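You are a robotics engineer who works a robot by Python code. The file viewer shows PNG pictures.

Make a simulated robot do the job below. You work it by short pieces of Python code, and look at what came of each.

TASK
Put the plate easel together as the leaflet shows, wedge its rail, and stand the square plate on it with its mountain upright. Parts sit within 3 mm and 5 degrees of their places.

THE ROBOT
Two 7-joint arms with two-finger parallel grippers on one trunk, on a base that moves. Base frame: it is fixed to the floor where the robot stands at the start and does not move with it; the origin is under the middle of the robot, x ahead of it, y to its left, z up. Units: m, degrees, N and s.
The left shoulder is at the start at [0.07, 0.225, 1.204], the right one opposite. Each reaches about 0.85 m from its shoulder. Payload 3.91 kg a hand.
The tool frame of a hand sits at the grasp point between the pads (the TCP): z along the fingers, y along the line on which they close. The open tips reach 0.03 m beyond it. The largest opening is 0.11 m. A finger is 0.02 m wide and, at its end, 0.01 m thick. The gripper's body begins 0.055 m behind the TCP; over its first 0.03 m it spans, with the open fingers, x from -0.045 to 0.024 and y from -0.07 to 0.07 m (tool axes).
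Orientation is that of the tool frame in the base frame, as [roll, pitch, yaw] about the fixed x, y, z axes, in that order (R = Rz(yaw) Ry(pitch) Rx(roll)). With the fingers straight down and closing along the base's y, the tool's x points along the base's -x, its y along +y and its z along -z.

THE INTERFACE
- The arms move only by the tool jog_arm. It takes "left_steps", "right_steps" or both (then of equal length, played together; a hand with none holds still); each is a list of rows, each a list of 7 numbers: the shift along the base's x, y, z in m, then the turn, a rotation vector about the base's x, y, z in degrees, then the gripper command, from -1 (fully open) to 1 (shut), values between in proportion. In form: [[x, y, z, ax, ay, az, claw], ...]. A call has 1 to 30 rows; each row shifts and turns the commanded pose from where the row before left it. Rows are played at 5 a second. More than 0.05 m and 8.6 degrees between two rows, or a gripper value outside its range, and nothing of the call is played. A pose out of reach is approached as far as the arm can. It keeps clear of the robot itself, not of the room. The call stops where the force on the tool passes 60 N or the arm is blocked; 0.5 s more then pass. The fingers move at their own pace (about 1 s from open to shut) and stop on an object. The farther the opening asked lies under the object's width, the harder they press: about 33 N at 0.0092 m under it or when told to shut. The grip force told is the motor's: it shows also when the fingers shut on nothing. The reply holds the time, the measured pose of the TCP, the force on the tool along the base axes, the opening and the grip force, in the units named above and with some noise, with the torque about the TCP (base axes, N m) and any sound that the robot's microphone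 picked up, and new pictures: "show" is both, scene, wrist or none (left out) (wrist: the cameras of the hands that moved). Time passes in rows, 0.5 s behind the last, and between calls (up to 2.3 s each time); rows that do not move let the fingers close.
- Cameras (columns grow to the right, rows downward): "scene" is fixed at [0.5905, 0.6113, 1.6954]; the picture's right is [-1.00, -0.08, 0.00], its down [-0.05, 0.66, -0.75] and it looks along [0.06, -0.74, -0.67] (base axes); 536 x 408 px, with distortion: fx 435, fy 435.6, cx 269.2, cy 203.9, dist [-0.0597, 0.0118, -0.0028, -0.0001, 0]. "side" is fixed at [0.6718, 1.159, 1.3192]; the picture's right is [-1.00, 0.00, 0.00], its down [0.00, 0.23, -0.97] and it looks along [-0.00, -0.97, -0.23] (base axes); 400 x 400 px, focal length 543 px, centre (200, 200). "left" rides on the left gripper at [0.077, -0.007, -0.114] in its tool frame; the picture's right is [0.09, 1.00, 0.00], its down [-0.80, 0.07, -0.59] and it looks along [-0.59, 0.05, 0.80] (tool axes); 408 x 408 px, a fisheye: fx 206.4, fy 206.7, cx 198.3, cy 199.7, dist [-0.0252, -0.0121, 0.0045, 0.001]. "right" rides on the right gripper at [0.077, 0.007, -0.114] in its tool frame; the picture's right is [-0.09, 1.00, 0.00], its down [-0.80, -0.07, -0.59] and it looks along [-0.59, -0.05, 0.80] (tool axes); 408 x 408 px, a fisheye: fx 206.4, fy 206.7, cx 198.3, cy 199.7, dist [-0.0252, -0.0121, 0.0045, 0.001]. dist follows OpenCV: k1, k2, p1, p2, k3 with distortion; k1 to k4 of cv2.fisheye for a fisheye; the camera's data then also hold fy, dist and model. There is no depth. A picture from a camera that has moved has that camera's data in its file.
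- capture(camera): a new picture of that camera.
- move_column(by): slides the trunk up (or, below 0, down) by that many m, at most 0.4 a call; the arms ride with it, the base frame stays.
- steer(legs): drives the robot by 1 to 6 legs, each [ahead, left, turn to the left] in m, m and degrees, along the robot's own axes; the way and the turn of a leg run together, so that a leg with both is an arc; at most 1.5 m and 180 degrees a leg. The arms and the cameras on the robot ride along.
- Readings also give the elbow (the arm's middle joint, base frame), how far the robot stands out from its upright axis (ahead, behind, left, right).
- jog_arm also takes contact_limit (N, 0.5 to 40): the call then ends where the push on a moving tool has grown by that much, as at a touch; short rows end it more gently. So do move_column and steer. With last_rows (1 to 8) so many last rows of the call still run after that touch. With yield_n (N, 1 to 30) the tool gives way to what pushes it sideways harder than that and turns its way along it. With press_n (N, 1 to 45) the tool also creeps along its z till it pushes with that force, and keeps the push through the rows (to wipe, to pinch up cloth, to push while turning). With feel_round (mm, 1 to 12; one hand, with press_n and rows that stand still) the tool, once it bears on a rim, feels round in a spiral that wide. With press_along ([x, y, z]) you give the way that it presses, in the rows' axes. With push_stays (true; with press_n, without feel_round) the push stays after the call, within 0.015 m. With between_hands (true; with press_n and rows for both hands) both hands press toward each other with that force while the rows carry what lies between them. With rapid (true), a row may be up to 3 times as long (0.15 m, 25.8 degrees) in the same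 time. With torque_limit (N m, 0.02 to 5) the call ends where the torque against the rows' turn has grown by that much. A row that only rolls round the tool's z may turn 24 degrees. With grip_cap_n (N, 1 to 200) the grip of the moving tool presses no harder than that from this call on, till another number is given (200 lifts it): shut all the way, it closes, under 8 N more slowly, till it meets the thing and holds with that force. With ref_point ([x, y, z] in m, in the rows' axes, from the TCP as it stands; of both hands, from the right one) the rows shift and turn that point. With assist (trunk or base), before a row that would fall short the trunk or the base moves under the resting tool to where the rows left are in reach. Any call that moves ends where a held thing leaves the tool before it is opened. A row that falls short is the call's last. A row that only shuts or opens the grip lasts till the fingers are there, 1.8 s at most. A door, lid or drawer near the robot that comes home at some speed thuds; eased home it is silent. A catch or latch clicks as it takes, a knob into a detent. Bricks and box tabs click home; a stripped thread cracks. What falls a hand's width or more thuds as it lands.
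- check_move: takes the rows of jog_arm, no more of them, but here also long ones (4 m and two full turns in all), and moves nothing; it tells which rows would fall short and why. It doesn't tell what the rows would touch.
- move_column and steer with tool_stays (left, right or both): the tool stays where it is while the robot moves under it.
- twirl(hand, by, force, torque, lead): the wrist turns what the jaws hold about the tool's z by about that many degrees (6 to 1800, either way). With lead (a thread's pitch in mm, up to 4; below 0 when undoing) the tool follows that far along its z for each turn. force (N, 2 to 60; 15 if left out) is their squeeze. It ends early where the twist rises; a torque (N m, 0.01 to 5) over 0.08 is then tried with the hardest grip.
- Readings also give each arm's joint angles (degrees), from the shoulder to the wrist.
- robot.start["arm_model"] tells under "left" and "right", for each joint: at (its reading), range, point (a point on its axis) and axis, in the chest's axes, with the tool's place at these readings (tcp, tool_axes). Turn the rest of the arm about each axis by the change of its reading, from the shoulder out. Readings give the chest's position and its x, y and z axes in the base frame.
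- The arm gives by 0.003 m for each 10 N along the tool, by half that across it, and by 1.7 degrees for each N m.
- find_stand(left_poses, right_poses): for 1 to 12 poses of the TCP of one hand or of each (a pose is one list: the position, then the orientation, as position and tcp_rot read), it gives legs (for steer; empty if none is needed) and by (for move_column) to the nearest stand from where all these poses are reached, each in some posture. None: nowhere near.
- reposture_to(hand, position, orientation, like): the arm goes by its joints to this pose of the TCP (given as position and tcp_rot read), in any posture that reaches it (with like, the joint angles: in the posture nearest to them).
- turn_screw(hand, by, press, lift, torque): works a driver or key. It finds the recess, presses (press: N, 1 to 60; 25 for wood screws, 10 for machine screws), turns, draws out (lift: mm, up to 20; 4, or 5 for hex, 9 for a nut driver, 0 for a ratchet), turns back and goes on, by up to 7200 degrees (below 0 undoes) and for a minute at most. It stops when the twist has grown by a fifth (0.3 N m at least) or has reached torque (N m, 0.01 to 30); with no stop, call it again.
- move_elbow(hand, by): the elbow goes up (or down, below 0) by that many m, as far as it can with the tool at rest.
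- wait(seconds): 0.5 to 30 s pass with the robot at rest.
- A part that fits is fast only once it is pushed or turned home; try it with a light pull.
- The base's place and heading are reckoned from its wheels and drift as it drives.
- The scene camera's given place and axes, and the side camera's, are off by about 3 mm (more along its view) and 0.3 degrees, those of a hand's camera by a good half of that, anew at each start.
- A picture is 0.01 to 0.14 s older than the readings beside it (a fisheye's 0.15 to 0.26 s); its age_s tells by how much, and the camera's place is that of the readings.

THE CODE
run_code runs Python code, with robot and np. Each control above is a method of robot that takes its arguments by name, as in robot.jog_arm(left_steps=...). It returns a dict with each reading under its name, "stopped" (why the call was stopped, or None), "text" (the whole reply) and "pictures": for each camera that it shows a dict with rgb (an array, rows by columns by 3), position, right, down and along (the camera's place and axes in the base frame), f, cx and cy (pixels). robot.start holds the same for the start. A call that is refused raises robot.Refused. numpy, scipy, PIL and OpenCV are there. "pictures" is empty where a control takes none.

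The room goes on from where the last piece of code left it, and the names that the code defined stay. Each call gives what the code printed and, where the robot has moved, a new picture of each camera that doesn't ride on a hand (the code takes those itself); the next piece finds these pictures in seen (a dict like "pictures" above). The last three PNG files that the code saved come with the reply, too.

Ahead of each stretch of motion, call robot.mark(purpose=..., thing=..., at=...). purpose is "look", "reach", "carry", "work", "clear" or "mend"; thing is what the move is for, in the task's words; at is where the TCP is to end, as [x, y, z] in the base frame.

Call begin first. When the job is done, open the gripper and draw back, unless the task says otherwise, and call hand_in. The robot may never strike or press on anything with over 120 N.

Request:
begin()

```text
The code runs in /workdir/runs/start0.
t: 0.0
left_position: [0.3021, -0.0545, 1.0962]
left_tcp_rot: [180.0, -0.1, 180.0]
left_contact_force: [0.0, 0.5, -0.2]
left_torque: [-0.01, -0.02, -0.03]
left_finger_gap: 0.1101
left_finger_force: 0.2
left_joint angles: [139.9, 6.8, -100.3, 115.8, -61.3, 42.2, -154.4]
left_elbow: [0.2674, 0.2394, 1.4303]
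right_position: [0.2982, -0.4214, 1.1178]
right_tcp_rot: [179.9, -0.1, -179.9]
right_contact_force: [-0.1, 0.6, -0.4]
right_torque: [0.01, 0.01, -0.01]
right_finger_gap: 0.1099
right_finger_force: 0.0
right_joint angles: [26.9, 128.9, -11.8, 125.8, -83.8, 39.0, 114.5]
right_elbow: [0.0043, -0.4603, 1.3768]
trunk travel left (down, up): [-0.699, 0.241]
robot x, y, heading: [0.0014, 0.0001, -0.2]
stands out: [0.354, 0.265, 0.306, 0.542]
chest position: [0.003, -0.0019, 1.2039]
chest axes: [[1.0, 0.0, -0.0024], [0.0, 1.0, 0.0019], [0.0024, -0.0019, 1.0]]
at 0 s; pictures: scene, side
```

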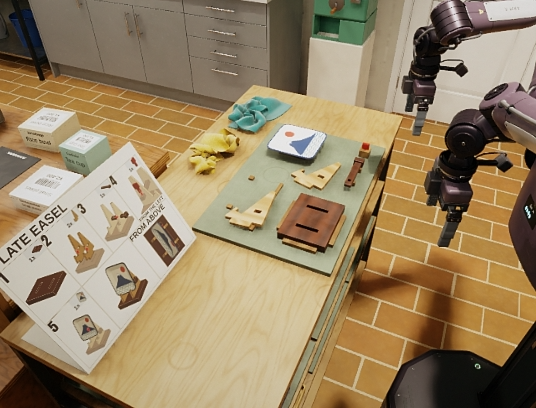

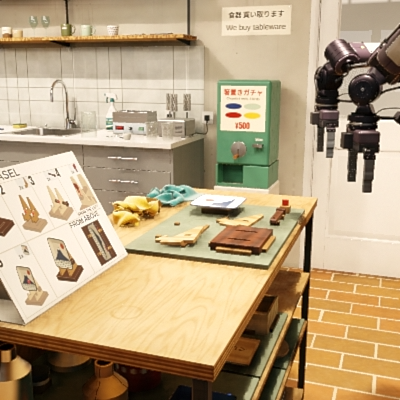

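```python
import cv2, numpy as np
from PIL import Image
print(robot.start.keys())
print({k:(v if k!='rgb' else v.shape) for k,v in robot.start['pictures']['scene'].items()})
print(robot.start['arm_model'])
def up(img,box,s,name,interp=cv2.INTER_CUBIC):
    x0,y0,x1,y1=box
    o=cv2.resize(img[y0:y1,x0:x1],None,fx=s,fy=s,interpolation=interp)
    Image.fromarray(o).save(name); return o
def avg(cam,n=8):
    ps=[robot.capture(camera=cam)['pictures'][cam] for i in range(n)]
    p=dict(ps[-1]); p['rgb']=np.clip(np.mean([q['rgb'].astype(float) for q in ps],0)+.5,0,255).astype(np.uint8); return p
S=avg('scene'); D=avg('side')
up(S['rgb'],(0,130,210,380),5,'a.png')
up(S['rgb'],(190,110,400,290),5,'b.png')
L=avg('left',4);R=avg('right',4)
Image.fromarray(cv2.resize(np.hstack([L['rgb'],R['rgb']]),None,fx=2,fy=2,interpolation=cv2.INTER_CUBIC)).save('c.png')
```

```text
dict_keys(['stopped', 'text', 't', 'left_position', 'left_tcp_rot', 'left_contact_force', 'left_torque', 'left_finger_gap', 'left_finger_force', 'left_joint angles', 'left_elbow', 'right_position', 'right_tcp_rot', 'right_contact_force', 'right_torque', 'right_finger_gap', 'right_finger_force', 'right_joint angles', 'right_elbow', 'trunk travel left (down, up)', 'robot x, y, heading', 'stands out', 'chest position', 'chest axes', 'pictures', 'arm_model'])
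{'position': array([0.5905, 0.6113, 1.6954]), 'right': array([-0.9969, -0.0793,  0.    ]), 'down': array([-0.0528,  0.6641, -0.7458]), 'along': array([ 0.0591, -0.7435, -0.6661]), 'f': 435.0, 'cx': 269.2, 'cy': 203.9, 'fy': 435.6, 'dist': array([-0.0597,  0.0118, -0.0028, -0.0001,  0.    ]), 'model': 'radial', 'age_s': 0.033, 'rgb': (408, 536, 3)}
{'left': {'at': [139.92, 6.76, -100.34, 115.83, -61.33, 42.18, -154.42], 'range': [[-66.0, 170.0], [-23.0, 147.0], [-147.0, 147.0], [2.0, 144.0], [-84.0, 84.0], [-115.0, 115.0], [-172.0, 172.0]], 'point': [[0.0671, 0.1573, 0.0], [0.0671, 0.2273, -0.0001], [0.1245, 0.2381, 0.0684], [0.2626, 0.2436, 0.2278], [0.2511, -0.0282, 0.1405], [0.2967, -0.0501, 0.0851], [0.2969, -0.0502, 0.0301]], 'axis': [[0.0, -1.0, 0.0019], [-0.7667, 0.0013, 0.642], [-0.6376, -0.1192, -0.7611], [0.7407, 0.177, -0.6481], [-0.6662, 0.3183, -0.6744], [0.4317, 0.902, -0.0006], [-0.0033, 0.0023, 1.0]], 'slides': [False, False, False, False, False, False, False], 'tcp': [0.2973, -0.0505, -0.1049], 'tool_axes': [[-1.0, -0.0002, -0.0033], [-0.0002, 1.0, -0.0023], [0.0033, -0.0023, -1.0]]}, 'right': {'at': [26.93, 128.94, -11.83, 125.82, -83.77, 39.0, 114.48], 'range': [[-66.0, 170.0], [-23.0, 147.0], [-147.0, 147.0], [2.0, 144.0], [-84.0, 84.0], [-115.0, 115.0], [-172.0, 172.0]], 'point': [[0.0671, -0.1527, 0.0007], [0.0671, -0.2227, 0.0008], [0.0413, -0.2926, 0.0513], [0.0001, -0.4582, 0.1752], [0.2724, -0.3724, 0.1645], [0.2923, -0.4155, 0.1064], [0.2925, -0.4157, 0.0514]], 'axis': [[0.0, -1.0, 0.0019], [-0.8904, -0.0009, -0.4551], [-0.286, -0.7767, 0.5611], [-0.164, 0.6166, 0.77], [0.3205, -0.7049, 0.6328], [0.9096, 0.4154, 0.002], [0.0037, -0.0032, -1.0]], 'slides': [False, False, False, False, False, False, False], 'tcp': [0.293, -0.4162, -0.0836], 'tool_axes':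 [[-1.0, -0.0011, -0.0037], [-0.0011, 1.0, -0.0032], [0.0037, -0.0032, -1.0]]}}
at 0 s; pictures: a.png, b.png, c.png
```

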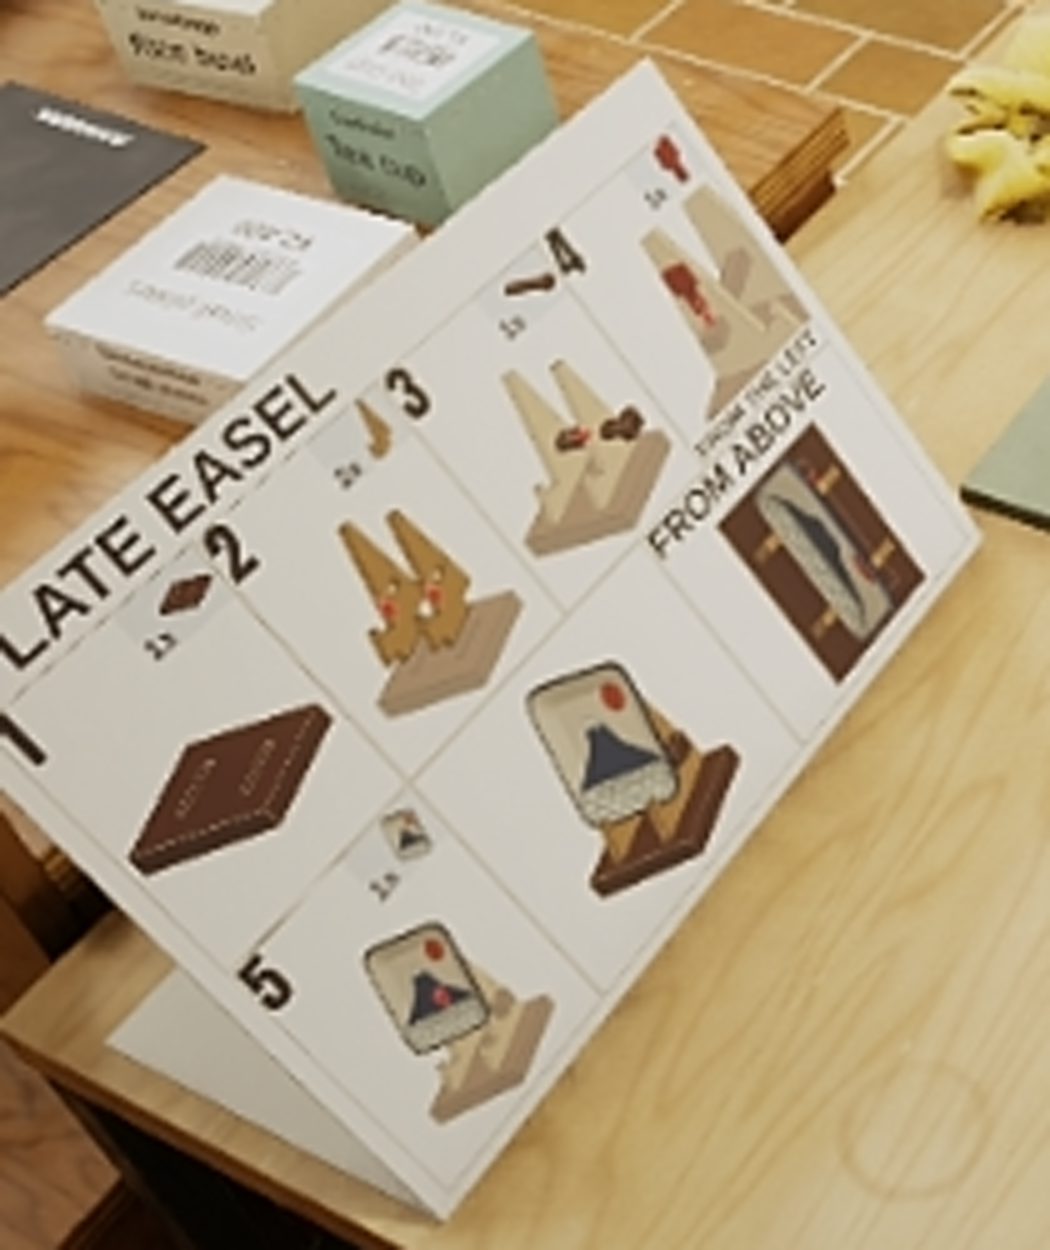

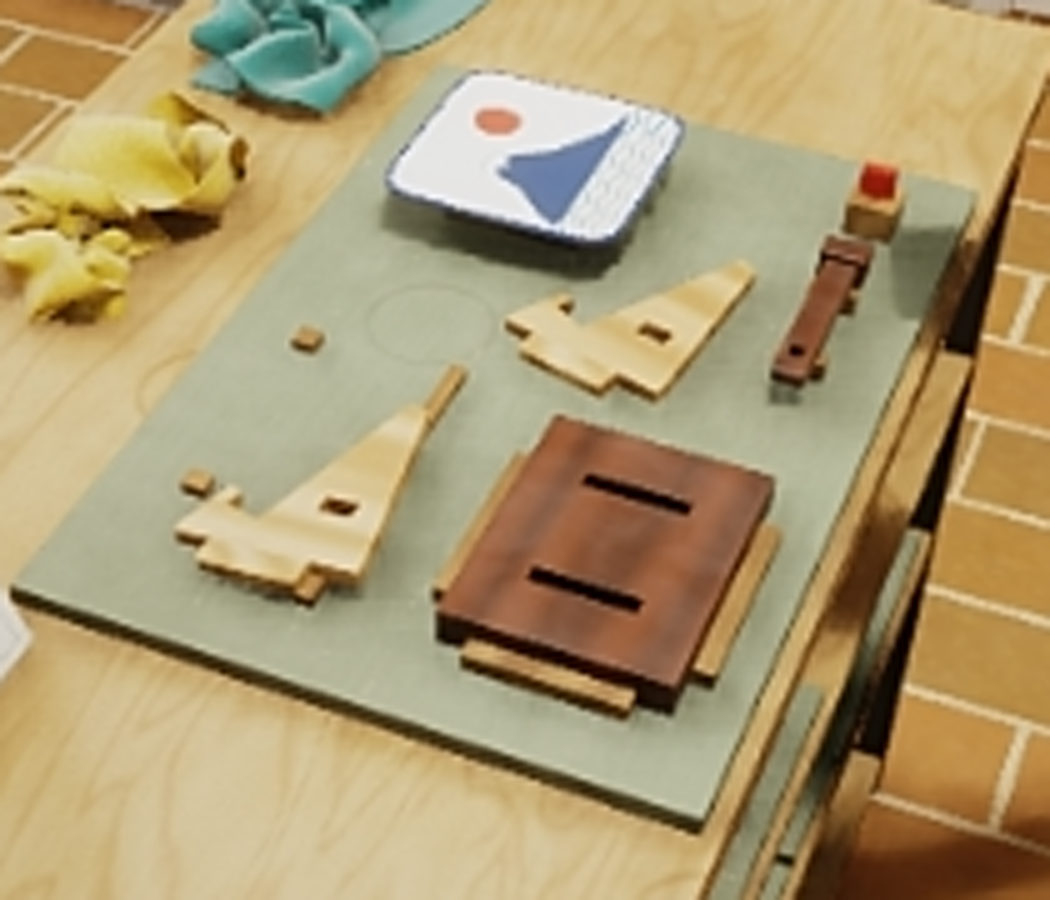

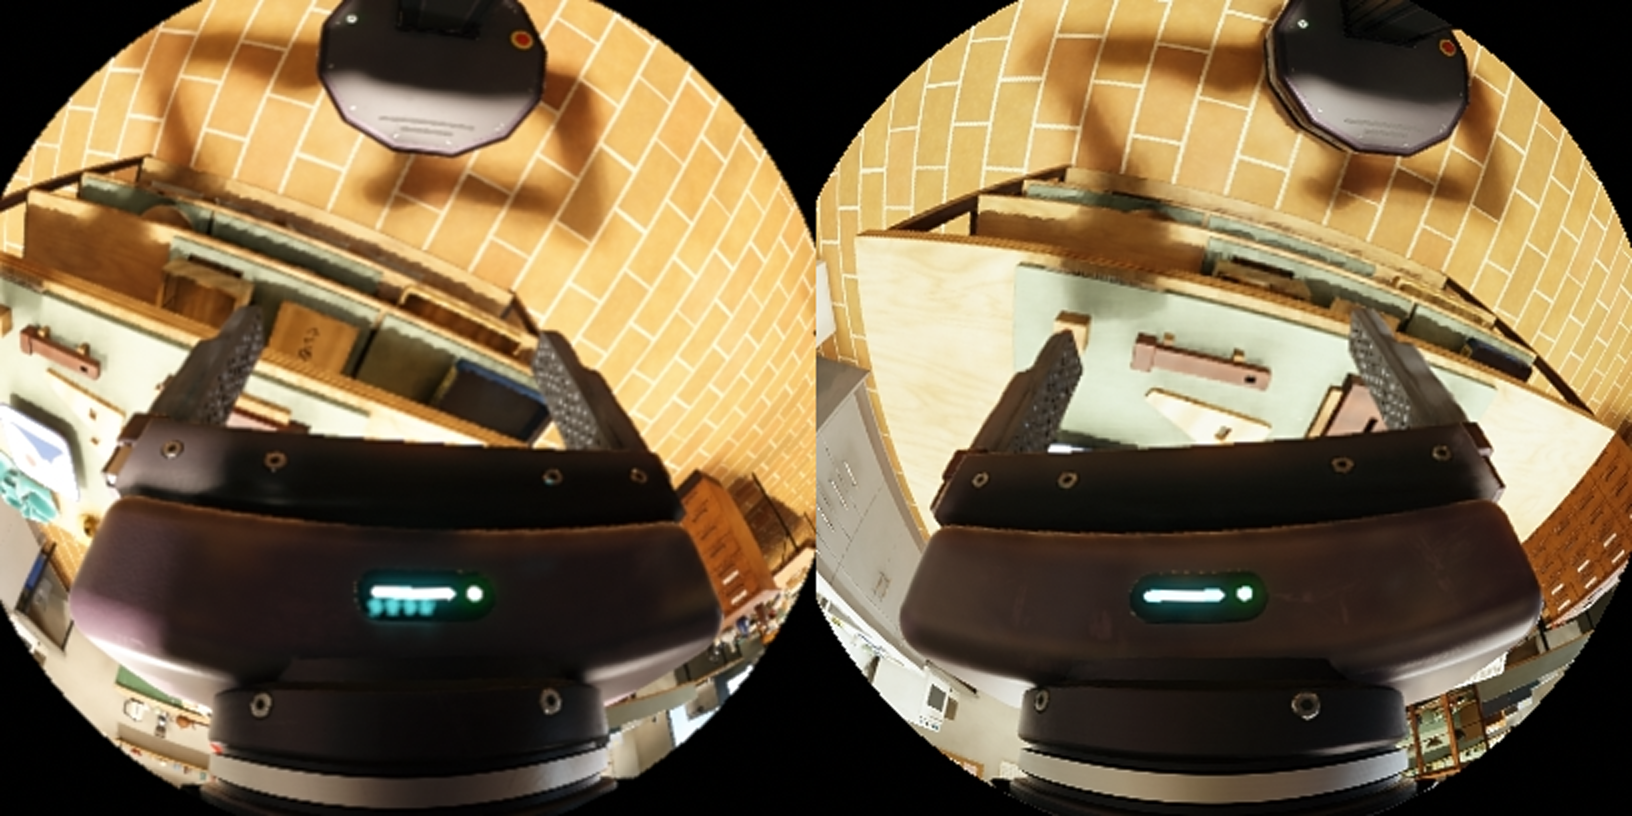

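```python
from scipy.spatial.transform import Rotation as Rot
def KD(p):
    K=np.array([[p['f'],0,p['cx']],[0,p.get('fy',p['f']),p['cy']],[0,0,1.]])
    return K,np.array(p.get('dist',np.zeros(5)),float)
def Rc(p): return np.array([p['right'],p['down'],p['along']],float)
def isfish(p): return 'fish' in str(p.get('model',''))
def proj(p,P):
    P=np.atleast_2d(np.array(P,float)); X=(P-p['position'])@Rc(p).T
    K,d=KD(p)
    if isfish(p):
        r=np.hypot(X[:,0],X[:,1]); th=np.arctan2(r,X[:,2])
        td=th*(1+d[0]*th**2+d[1]*th**4+d[2]*th**6+d[3]*th**8)
        s=td/np.maximum(r,1e-12)
        return np.c_[K[0,0]*X[:,0]*s+K[0,2],K[1,1]*X[:,1]*s+K[1,2]]
    x=X[:,0]/X[:,2];y=X[:,1]/X[:,2];r2=x*x+y*y
    k=1+d[0]*r2+d[1]*r2*r2+d[4]*r2**3
    xd=x*k+2*d[2]*x*y+d[3]*(r2+2*x*x); yd=y*k+d[2]*(r2+2*y*y)+2*d[3]*x*y
    return np.c_[K[0,0]*xd+K[0,2],K[1,1]*yd+K[1,2]]
def ray(p,uv):
    K,d=KD(p); uv=np.array(uv,float).reshape(-1,2)
    if isfish(p):
        x=(uv[:,0]-K[0,2])/K[0,0];y=(uv[:,1]-K[1,2])/K[1,1];td=np.hypot(x,y);th=td.copy()
        for i in range(20): th=td/(1+d[0]*th**2+d[1]*th**4+d[2]*th**6+d[3]*th**8)
        s=np.sin(th)/np.maximum(td,1e-12); v=np.c_[x*s,y*s,np.cos(th)]
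    else:
        n=cv2.undistortPoints(uv.reshape(-1,1,2),K,d).reshape(-1,2); v=np.c_[n,np.ones(len(n))]
    v=v@Rc(p); return v/np.linalg.norm(v,axis=1)[:,None]
def onz(p,uv,z):
    r=ray(p,uv); t=(z-p['position'][2])/r[:,2]; return p['position']+r*t[:,None]
def tri(*obs):
    A=np.zeros((3,3));b=np.zeros(3)
    for p,uv in obs:
        r=ray(p,uv)[0];M=np.eye(3)-np.outer(r,r);A+=M;b+=M@p['position']
    P=np.linalg.solve(A,b)
    return P,[np.round(proj(p,P)[0]-uv,1) for p,uv in obs]
np.set_printoptions(precision=4,suppress=True,linewidth=150)
print({k:(v if k!='rgb' else v.shape) for k,v in L.items()})
print({k:(v if k!='rgb' else v.shape) for k,v in D.items()})
up(D['rgb'],(120,180,320,280),7,'a.png')
up(D['rgb'],(0,140,140,330),6,'b.png')
# rectify leaflet
src=np.float32([[648/5,60/5+130],[982/5,540/5+130],[445/5,1220/5+130],[-22,267]])
src-=0.4
W,H=1400,1000
M=cv2.getPerspectiveTransform(src,np.float32([[W,0],[W,H],[0,H],[0,0]]))
Image.fromarray(cv2.warpPerspective(S['rgb'],M,(W,H),flags=cv2.INTER_LANCZOS4)).save('c.png')
```

```text
{'position': array([ 0.2266, -0.0614,  1.2108]), 'right': array([-0.0883,  0.9961,  0.0012]), 'down': array([0.8024, 0.0704, 0.5926]), 'along': array([ 0.5902,  0.0532, -0.8055]), 'f': 206.4, 'cx': 198.3, 'cy': 199.7, 'fy': 206.7, 'dist': array([-0.0252, -0.0121,  0.0045,  0.001 ]), 'model': 'fisheye', 'age_s': 0.243, 'rgb': (408, 408, 3)}
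{'position': array([0.6718, 1.159 , 1.3192]), 'right': array([-1.    ,  0.0045,  0.    ]), 'down': array([ 0.001 ,  0.228 , -0.9737]), 'along': array([-0.0044, -0.9737, -0.228 ]), 'f': 542.8, 'cx': 200.0, 'cy': 200.0, 'age_s': 0.038, 'rgb': (400, 400, 3)}
at 0 s; pictures: a.png, b.png, c.png
```

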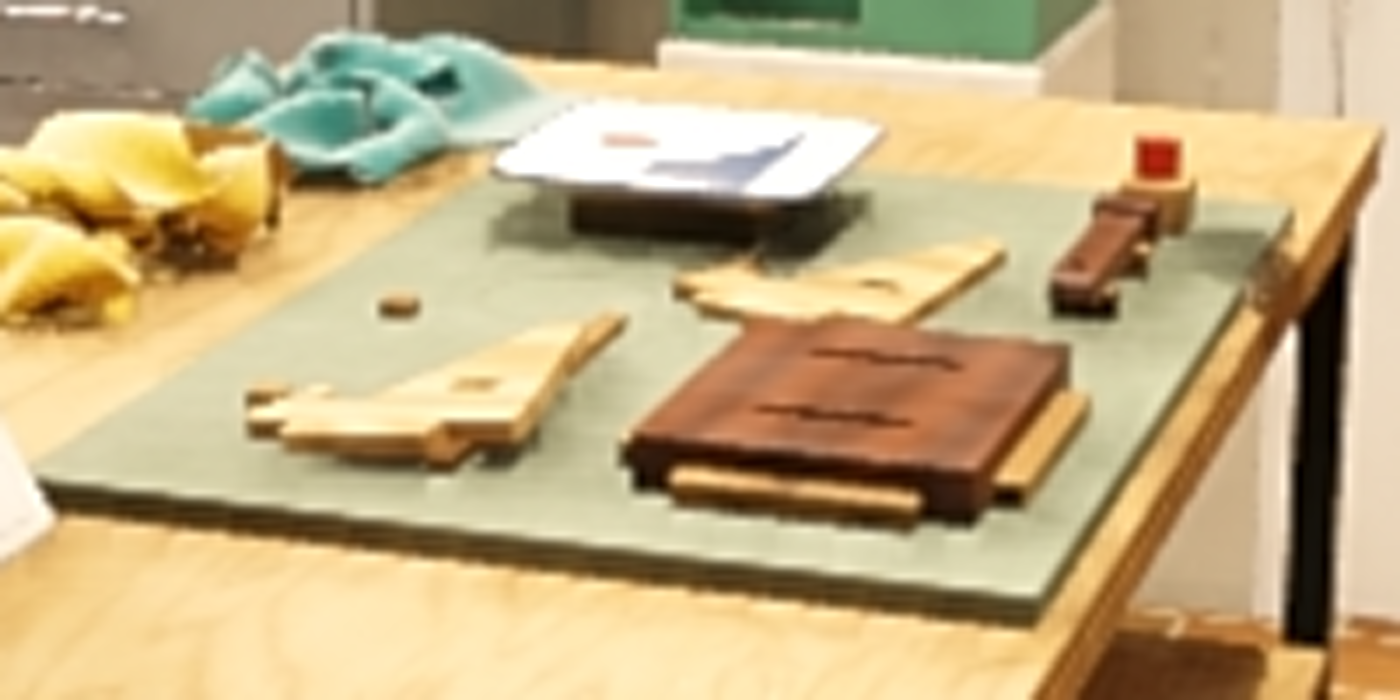

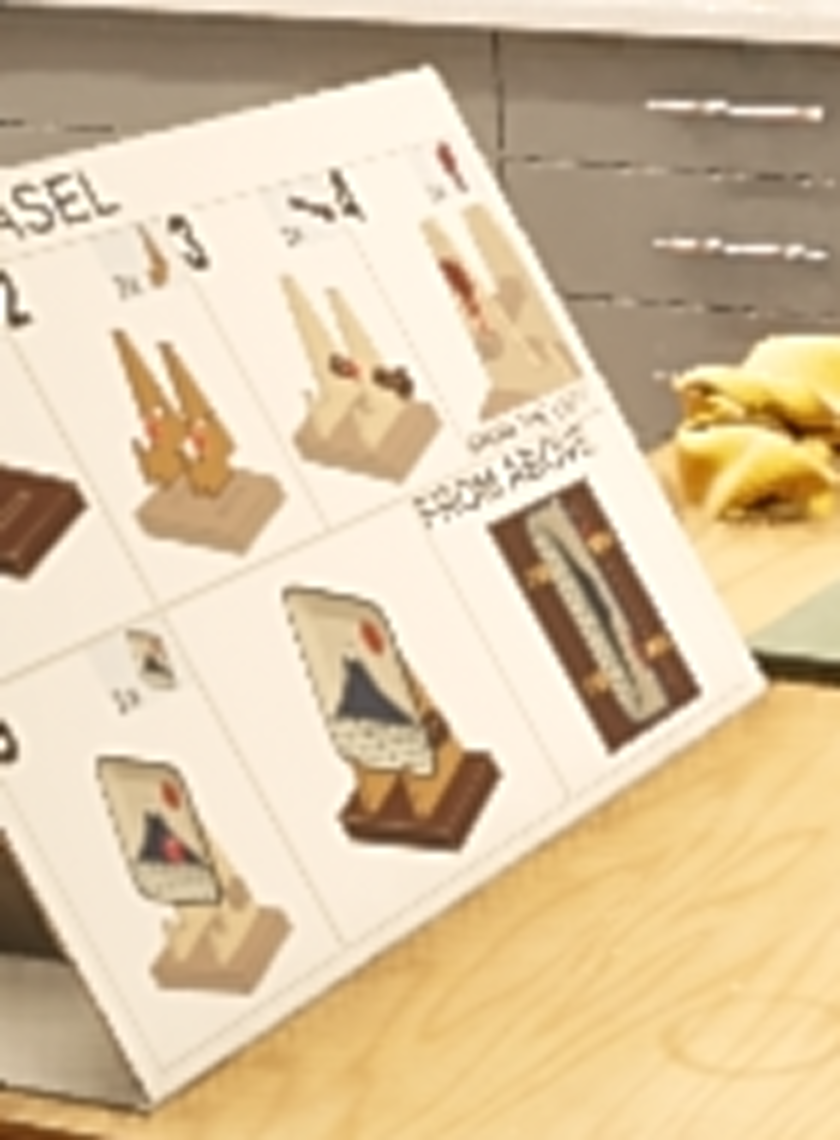

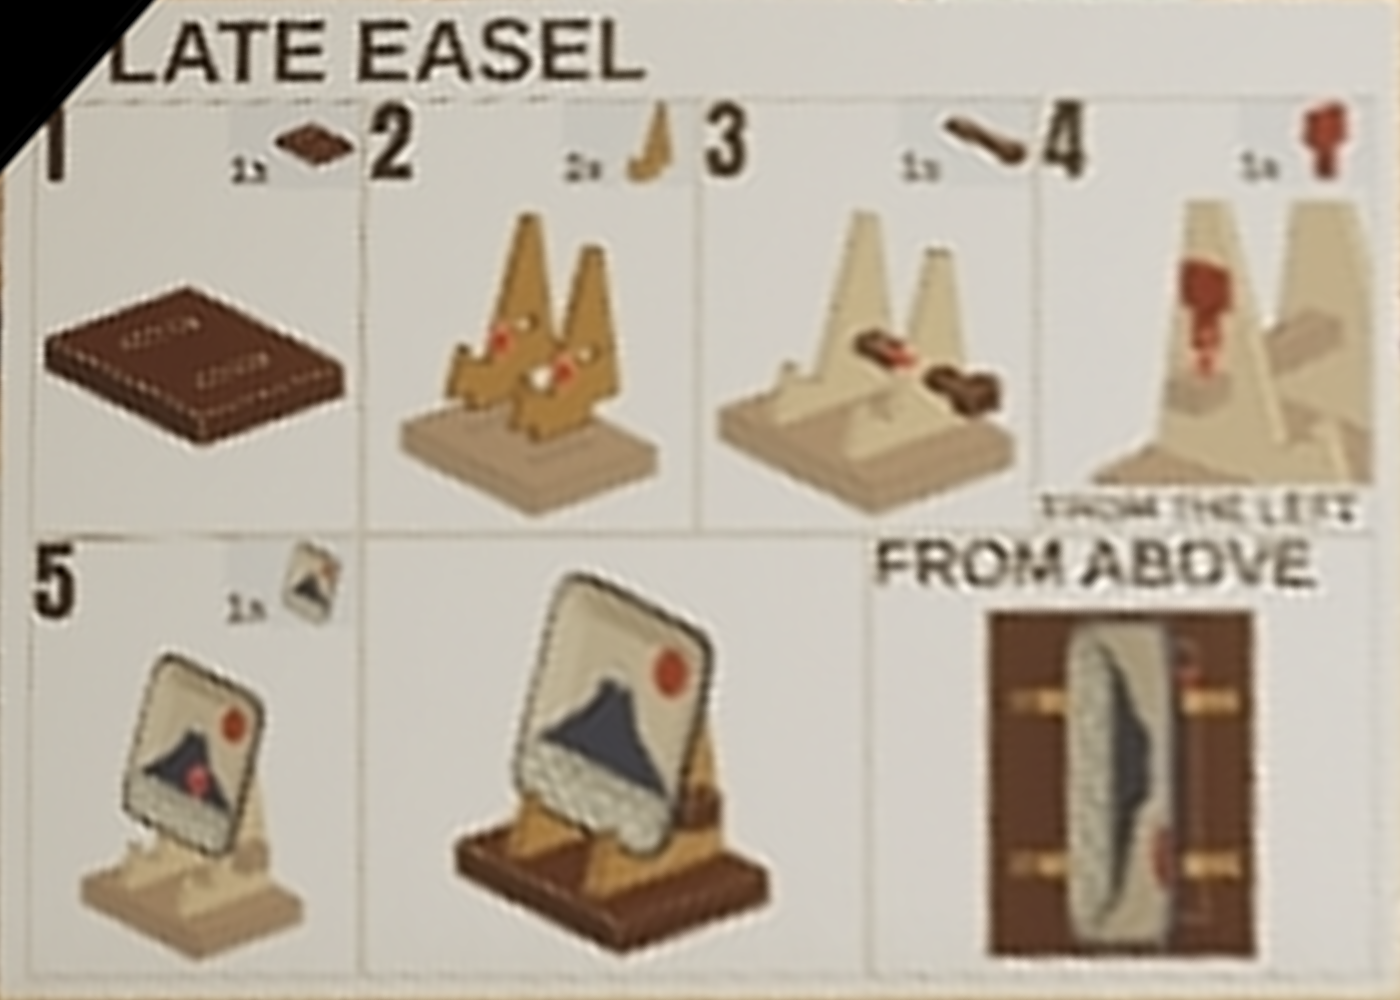

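```python
def U(X,Y,x0,y0,s): return np.array([x0+(X+.5)/s-.5,y0+(Y+.5)/s-.5])
s_=lambda X,Y:(S,U(X,Y,190,110,5)); d_=lambda X,Y:(D,U(X,Y,120,180,7))
r_=lambda X,Y:(R,U(X-816,Y,0,0,2)); l_=lambda X,Y:(L,U(X,Y,0,0,2))
for n,o in dict(matA=[s_(703,818),d_(1040,600)],matB=[s_(10,588),d_(25,475)],matC=[s_(977,190),d_(1293,205),r_(1016,266)],
  baseA=[s_(678,685),d_(980,475)],baseB=[s_(437,612),d_(630,440)],baseC=[s_(775,477),d_(1068,345)],
  wedge=[s_(880,166),d_(1158,141)],railhole=[s_(796,350),d_(1076,268),r_(1250,380),l_(83,367)],
  tipA=[s_(748,263),d_(995,242),r_(1148,394)],sun=[s_(498,121),d_(628,140)],holeB=[s_(339,505),d_(475,383)],holeA=[s_(655,331),d_(878,286),r_(1224,433),l_(104,411)]).items():
    print(n,*tri(*o))
```

```text
matA [ 0.4996 -0.0705  0.8703] [array([-1.4, -0.3]), array([1.4, 0.1])]
matB [ 0.865  -0.1955  0.8744] [array([-0.6, -0.2]), array([0.7, 0.2])]
matC [ 0.3076 -0.6119  0.875 ] [array([-1.7,  0.3]), array([ 1.5, -0.4]), array([-0.3, -0.2])]
baseA [ 0.5132 -0.1355  0.8939] [array([-1.4, -0.3]), array([1.5, 0.1])]
baseB [ 0.637  -0.1777  0.8934] [array([-1.5, -0.3]), array([1.6, 0.2])]
baseC [ 0.4591 -0.293   0.8963] [array([-1.9, -0.3]), array([1.9, 0. ])]
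wedge [ 0.3789 -0.5812  0.9124] [array([-1.5, -0.2]), array([ 1.5, -0. ])]
railhole [ 0.4421 -0.3975  0.9009] [array([-1.7,  0.5]), array([ 1.7, -0.3]), array([-0.3, -1.1]), array([-0.4,  1.1])]
tipA [ 0.4639 -0.5035  0.8848] [array([-1.5,  0.4]), array([ 1.6, -0.4]), array([-0.4,  0.2])]
sun [ 0.6272 -0.6335  0.9003] [array([-1.5, -0.3]), array([1.5, 0.2])]
holeB [ 0.6957 -0.2572  0.8912] [array([-1.4, -0.3]), array([1.4, 0.2])]
holeA [ 0.5242 -0.4234  0.8824] [array([-2.1,  2.3]), array([1.5, 0.9]), array([ 1.8, -0.7]), array([-4.3,  1.7])]
at 0 s; pictures: none, as the robot has not moved
```

```python
def ortho(p,z,xr,yr,res=0.0005,name=None,grid=0.05,ret=False):
    # picture: up = +x, left = +y
    xs=np.arange(xr[1],xr[0],-res); ys=np.arange(yr[1],yr[0],-res)
    X,Y=np.meshgrid(xs,ys,indexing='ij')
    uv=proj(p,np.c_[X.ravel(),Y.ravel(),np.full(X.size,z)]).astype(np.float32)
    o=cv2.remap(p['rgb'],uv[:,0].reshape(X.shape),uv[:,1].reshape(X.shape),cv2.INTER_CUBIC)
    if grid:
        g=o.copy()
        for x in np.arange(np.ceil(xr[0]/grid)*grid,xr[1],grid):
            r=int(round((xr[1]-x)/res)); cv2.line(g,(0,r),(o.shape[1],r),(0,0,255),1); cv2.putText(o,'%.2f'%x,(2,r-2),0,.45,(0,0,255),1); cv2.putText(g,'%.2f'%x,(2,r-2),0,.45,(0,0,255),1)
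        for y in np.arange(np.ceil(yr[0]/grid)*grid,yr[1],grid):
            c=int(round((yr[1]-y)/res)); cv2.line(g,(c,0),(c,o.shape[0]),(0,0,255),1); cv2.putText(o,'%.2f'%y,(c+2,12),0,.45,(0,0,255),1); cv2.putText(g,'%.2f'%y,(c+2,12),0,.45,(0,0,255),1)
        o=cv2.addWeighted(o,.7,g,.3,0)
    if name: Image.fromarray(o).save(name)
    return o
ortho(S,0.89,(0.3,0.9),(-0.8,-0.05),0.0006,'a.png');
ortho(R,0.89,(0.3,0.65),(-0.7,-0.1),0.0005,'b.png');
S=avg('scene',20);D=avg('side',20)
up(S['rgb'],(215,150,350,245),10,'c.png',cv2.INTER_LANCZOS4);
```

```text
at 0 s; pictures: a.png, b.png, c.png
```

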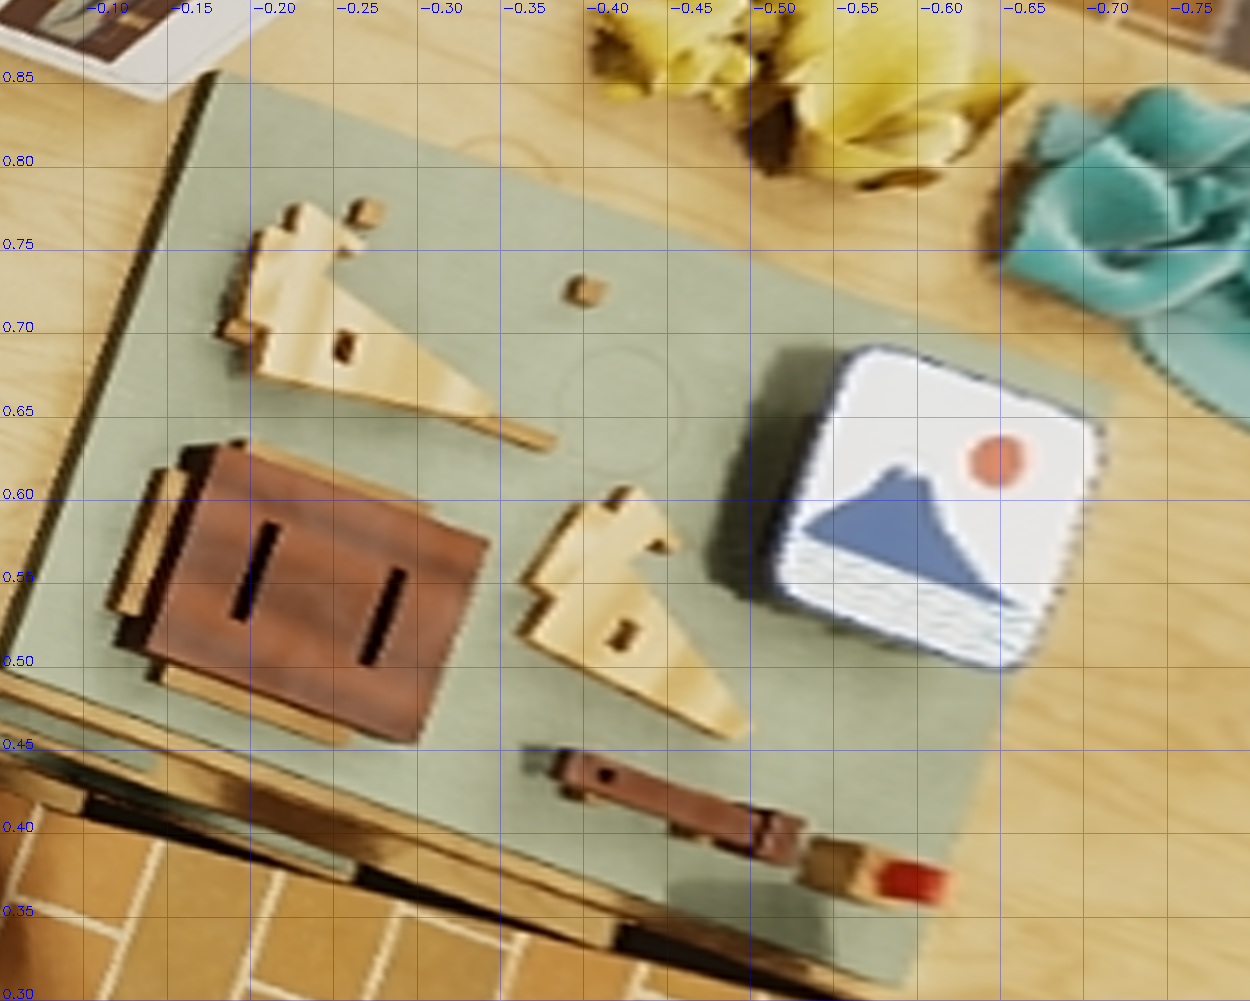

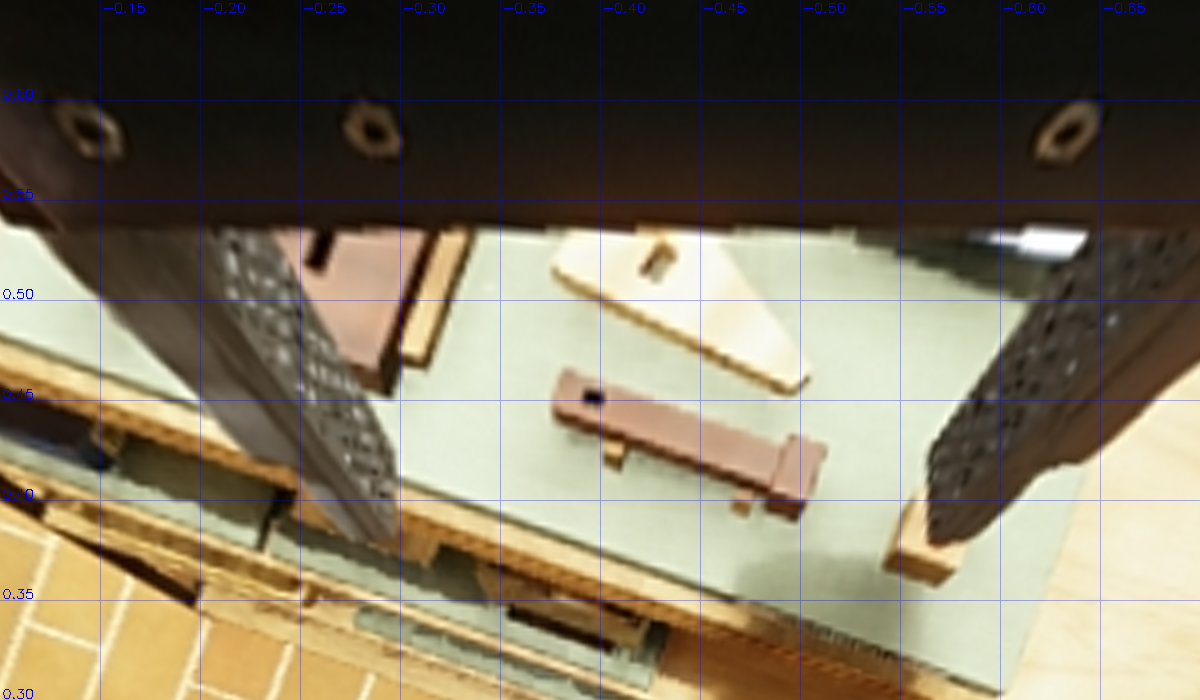

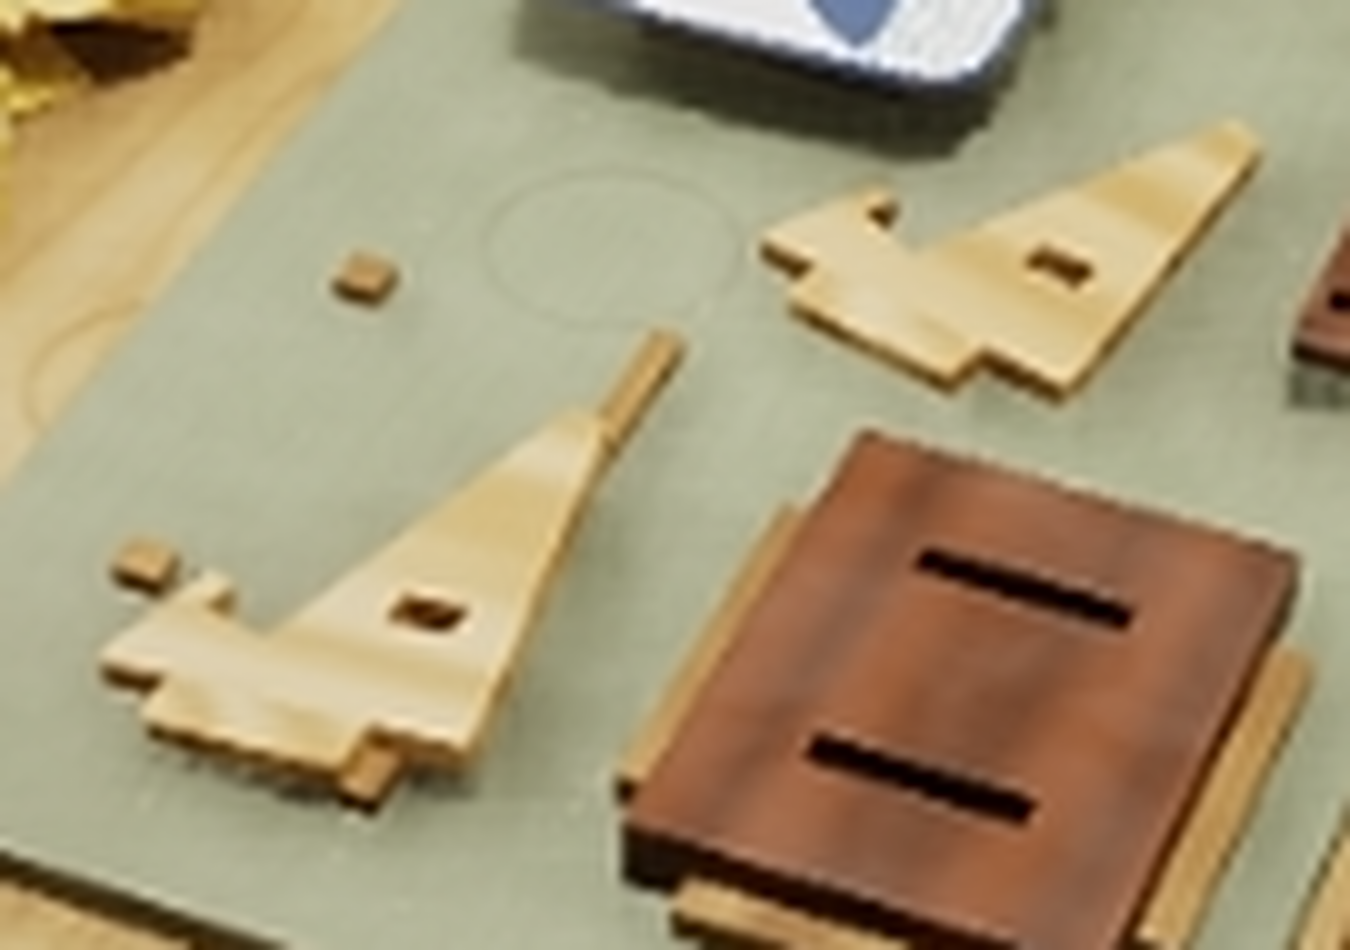

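```python
a=up(D['rgb'],(300,60,400,200),7,'a.png',cv2.INTER_LANCZOS4); b=up(S['rgb'],(390,0,536,260),4,'a.png',cv2.INTER_LANCZOS4)
Image.fromarray(np.hstack([a,b[:980]])).save('a.png')
R=avg('right',10)
up(R['rgb'],(70,130,330,240),6,'b.png',cv2.INTER_LANCZOS4)
a=up(D['rgb'],(180,185,300,235),12,'c.png',cv2.INTER_LANCZOS4); b=up(S['rgb'],(260,118,380,195),12,'c.png',cv2.INTER_LANCZOS4)
Image.fromarray(np.vstack([a,b])).save('c.png')
```

```text
at 0 s; pictures: a.png, b.png, c.png
```

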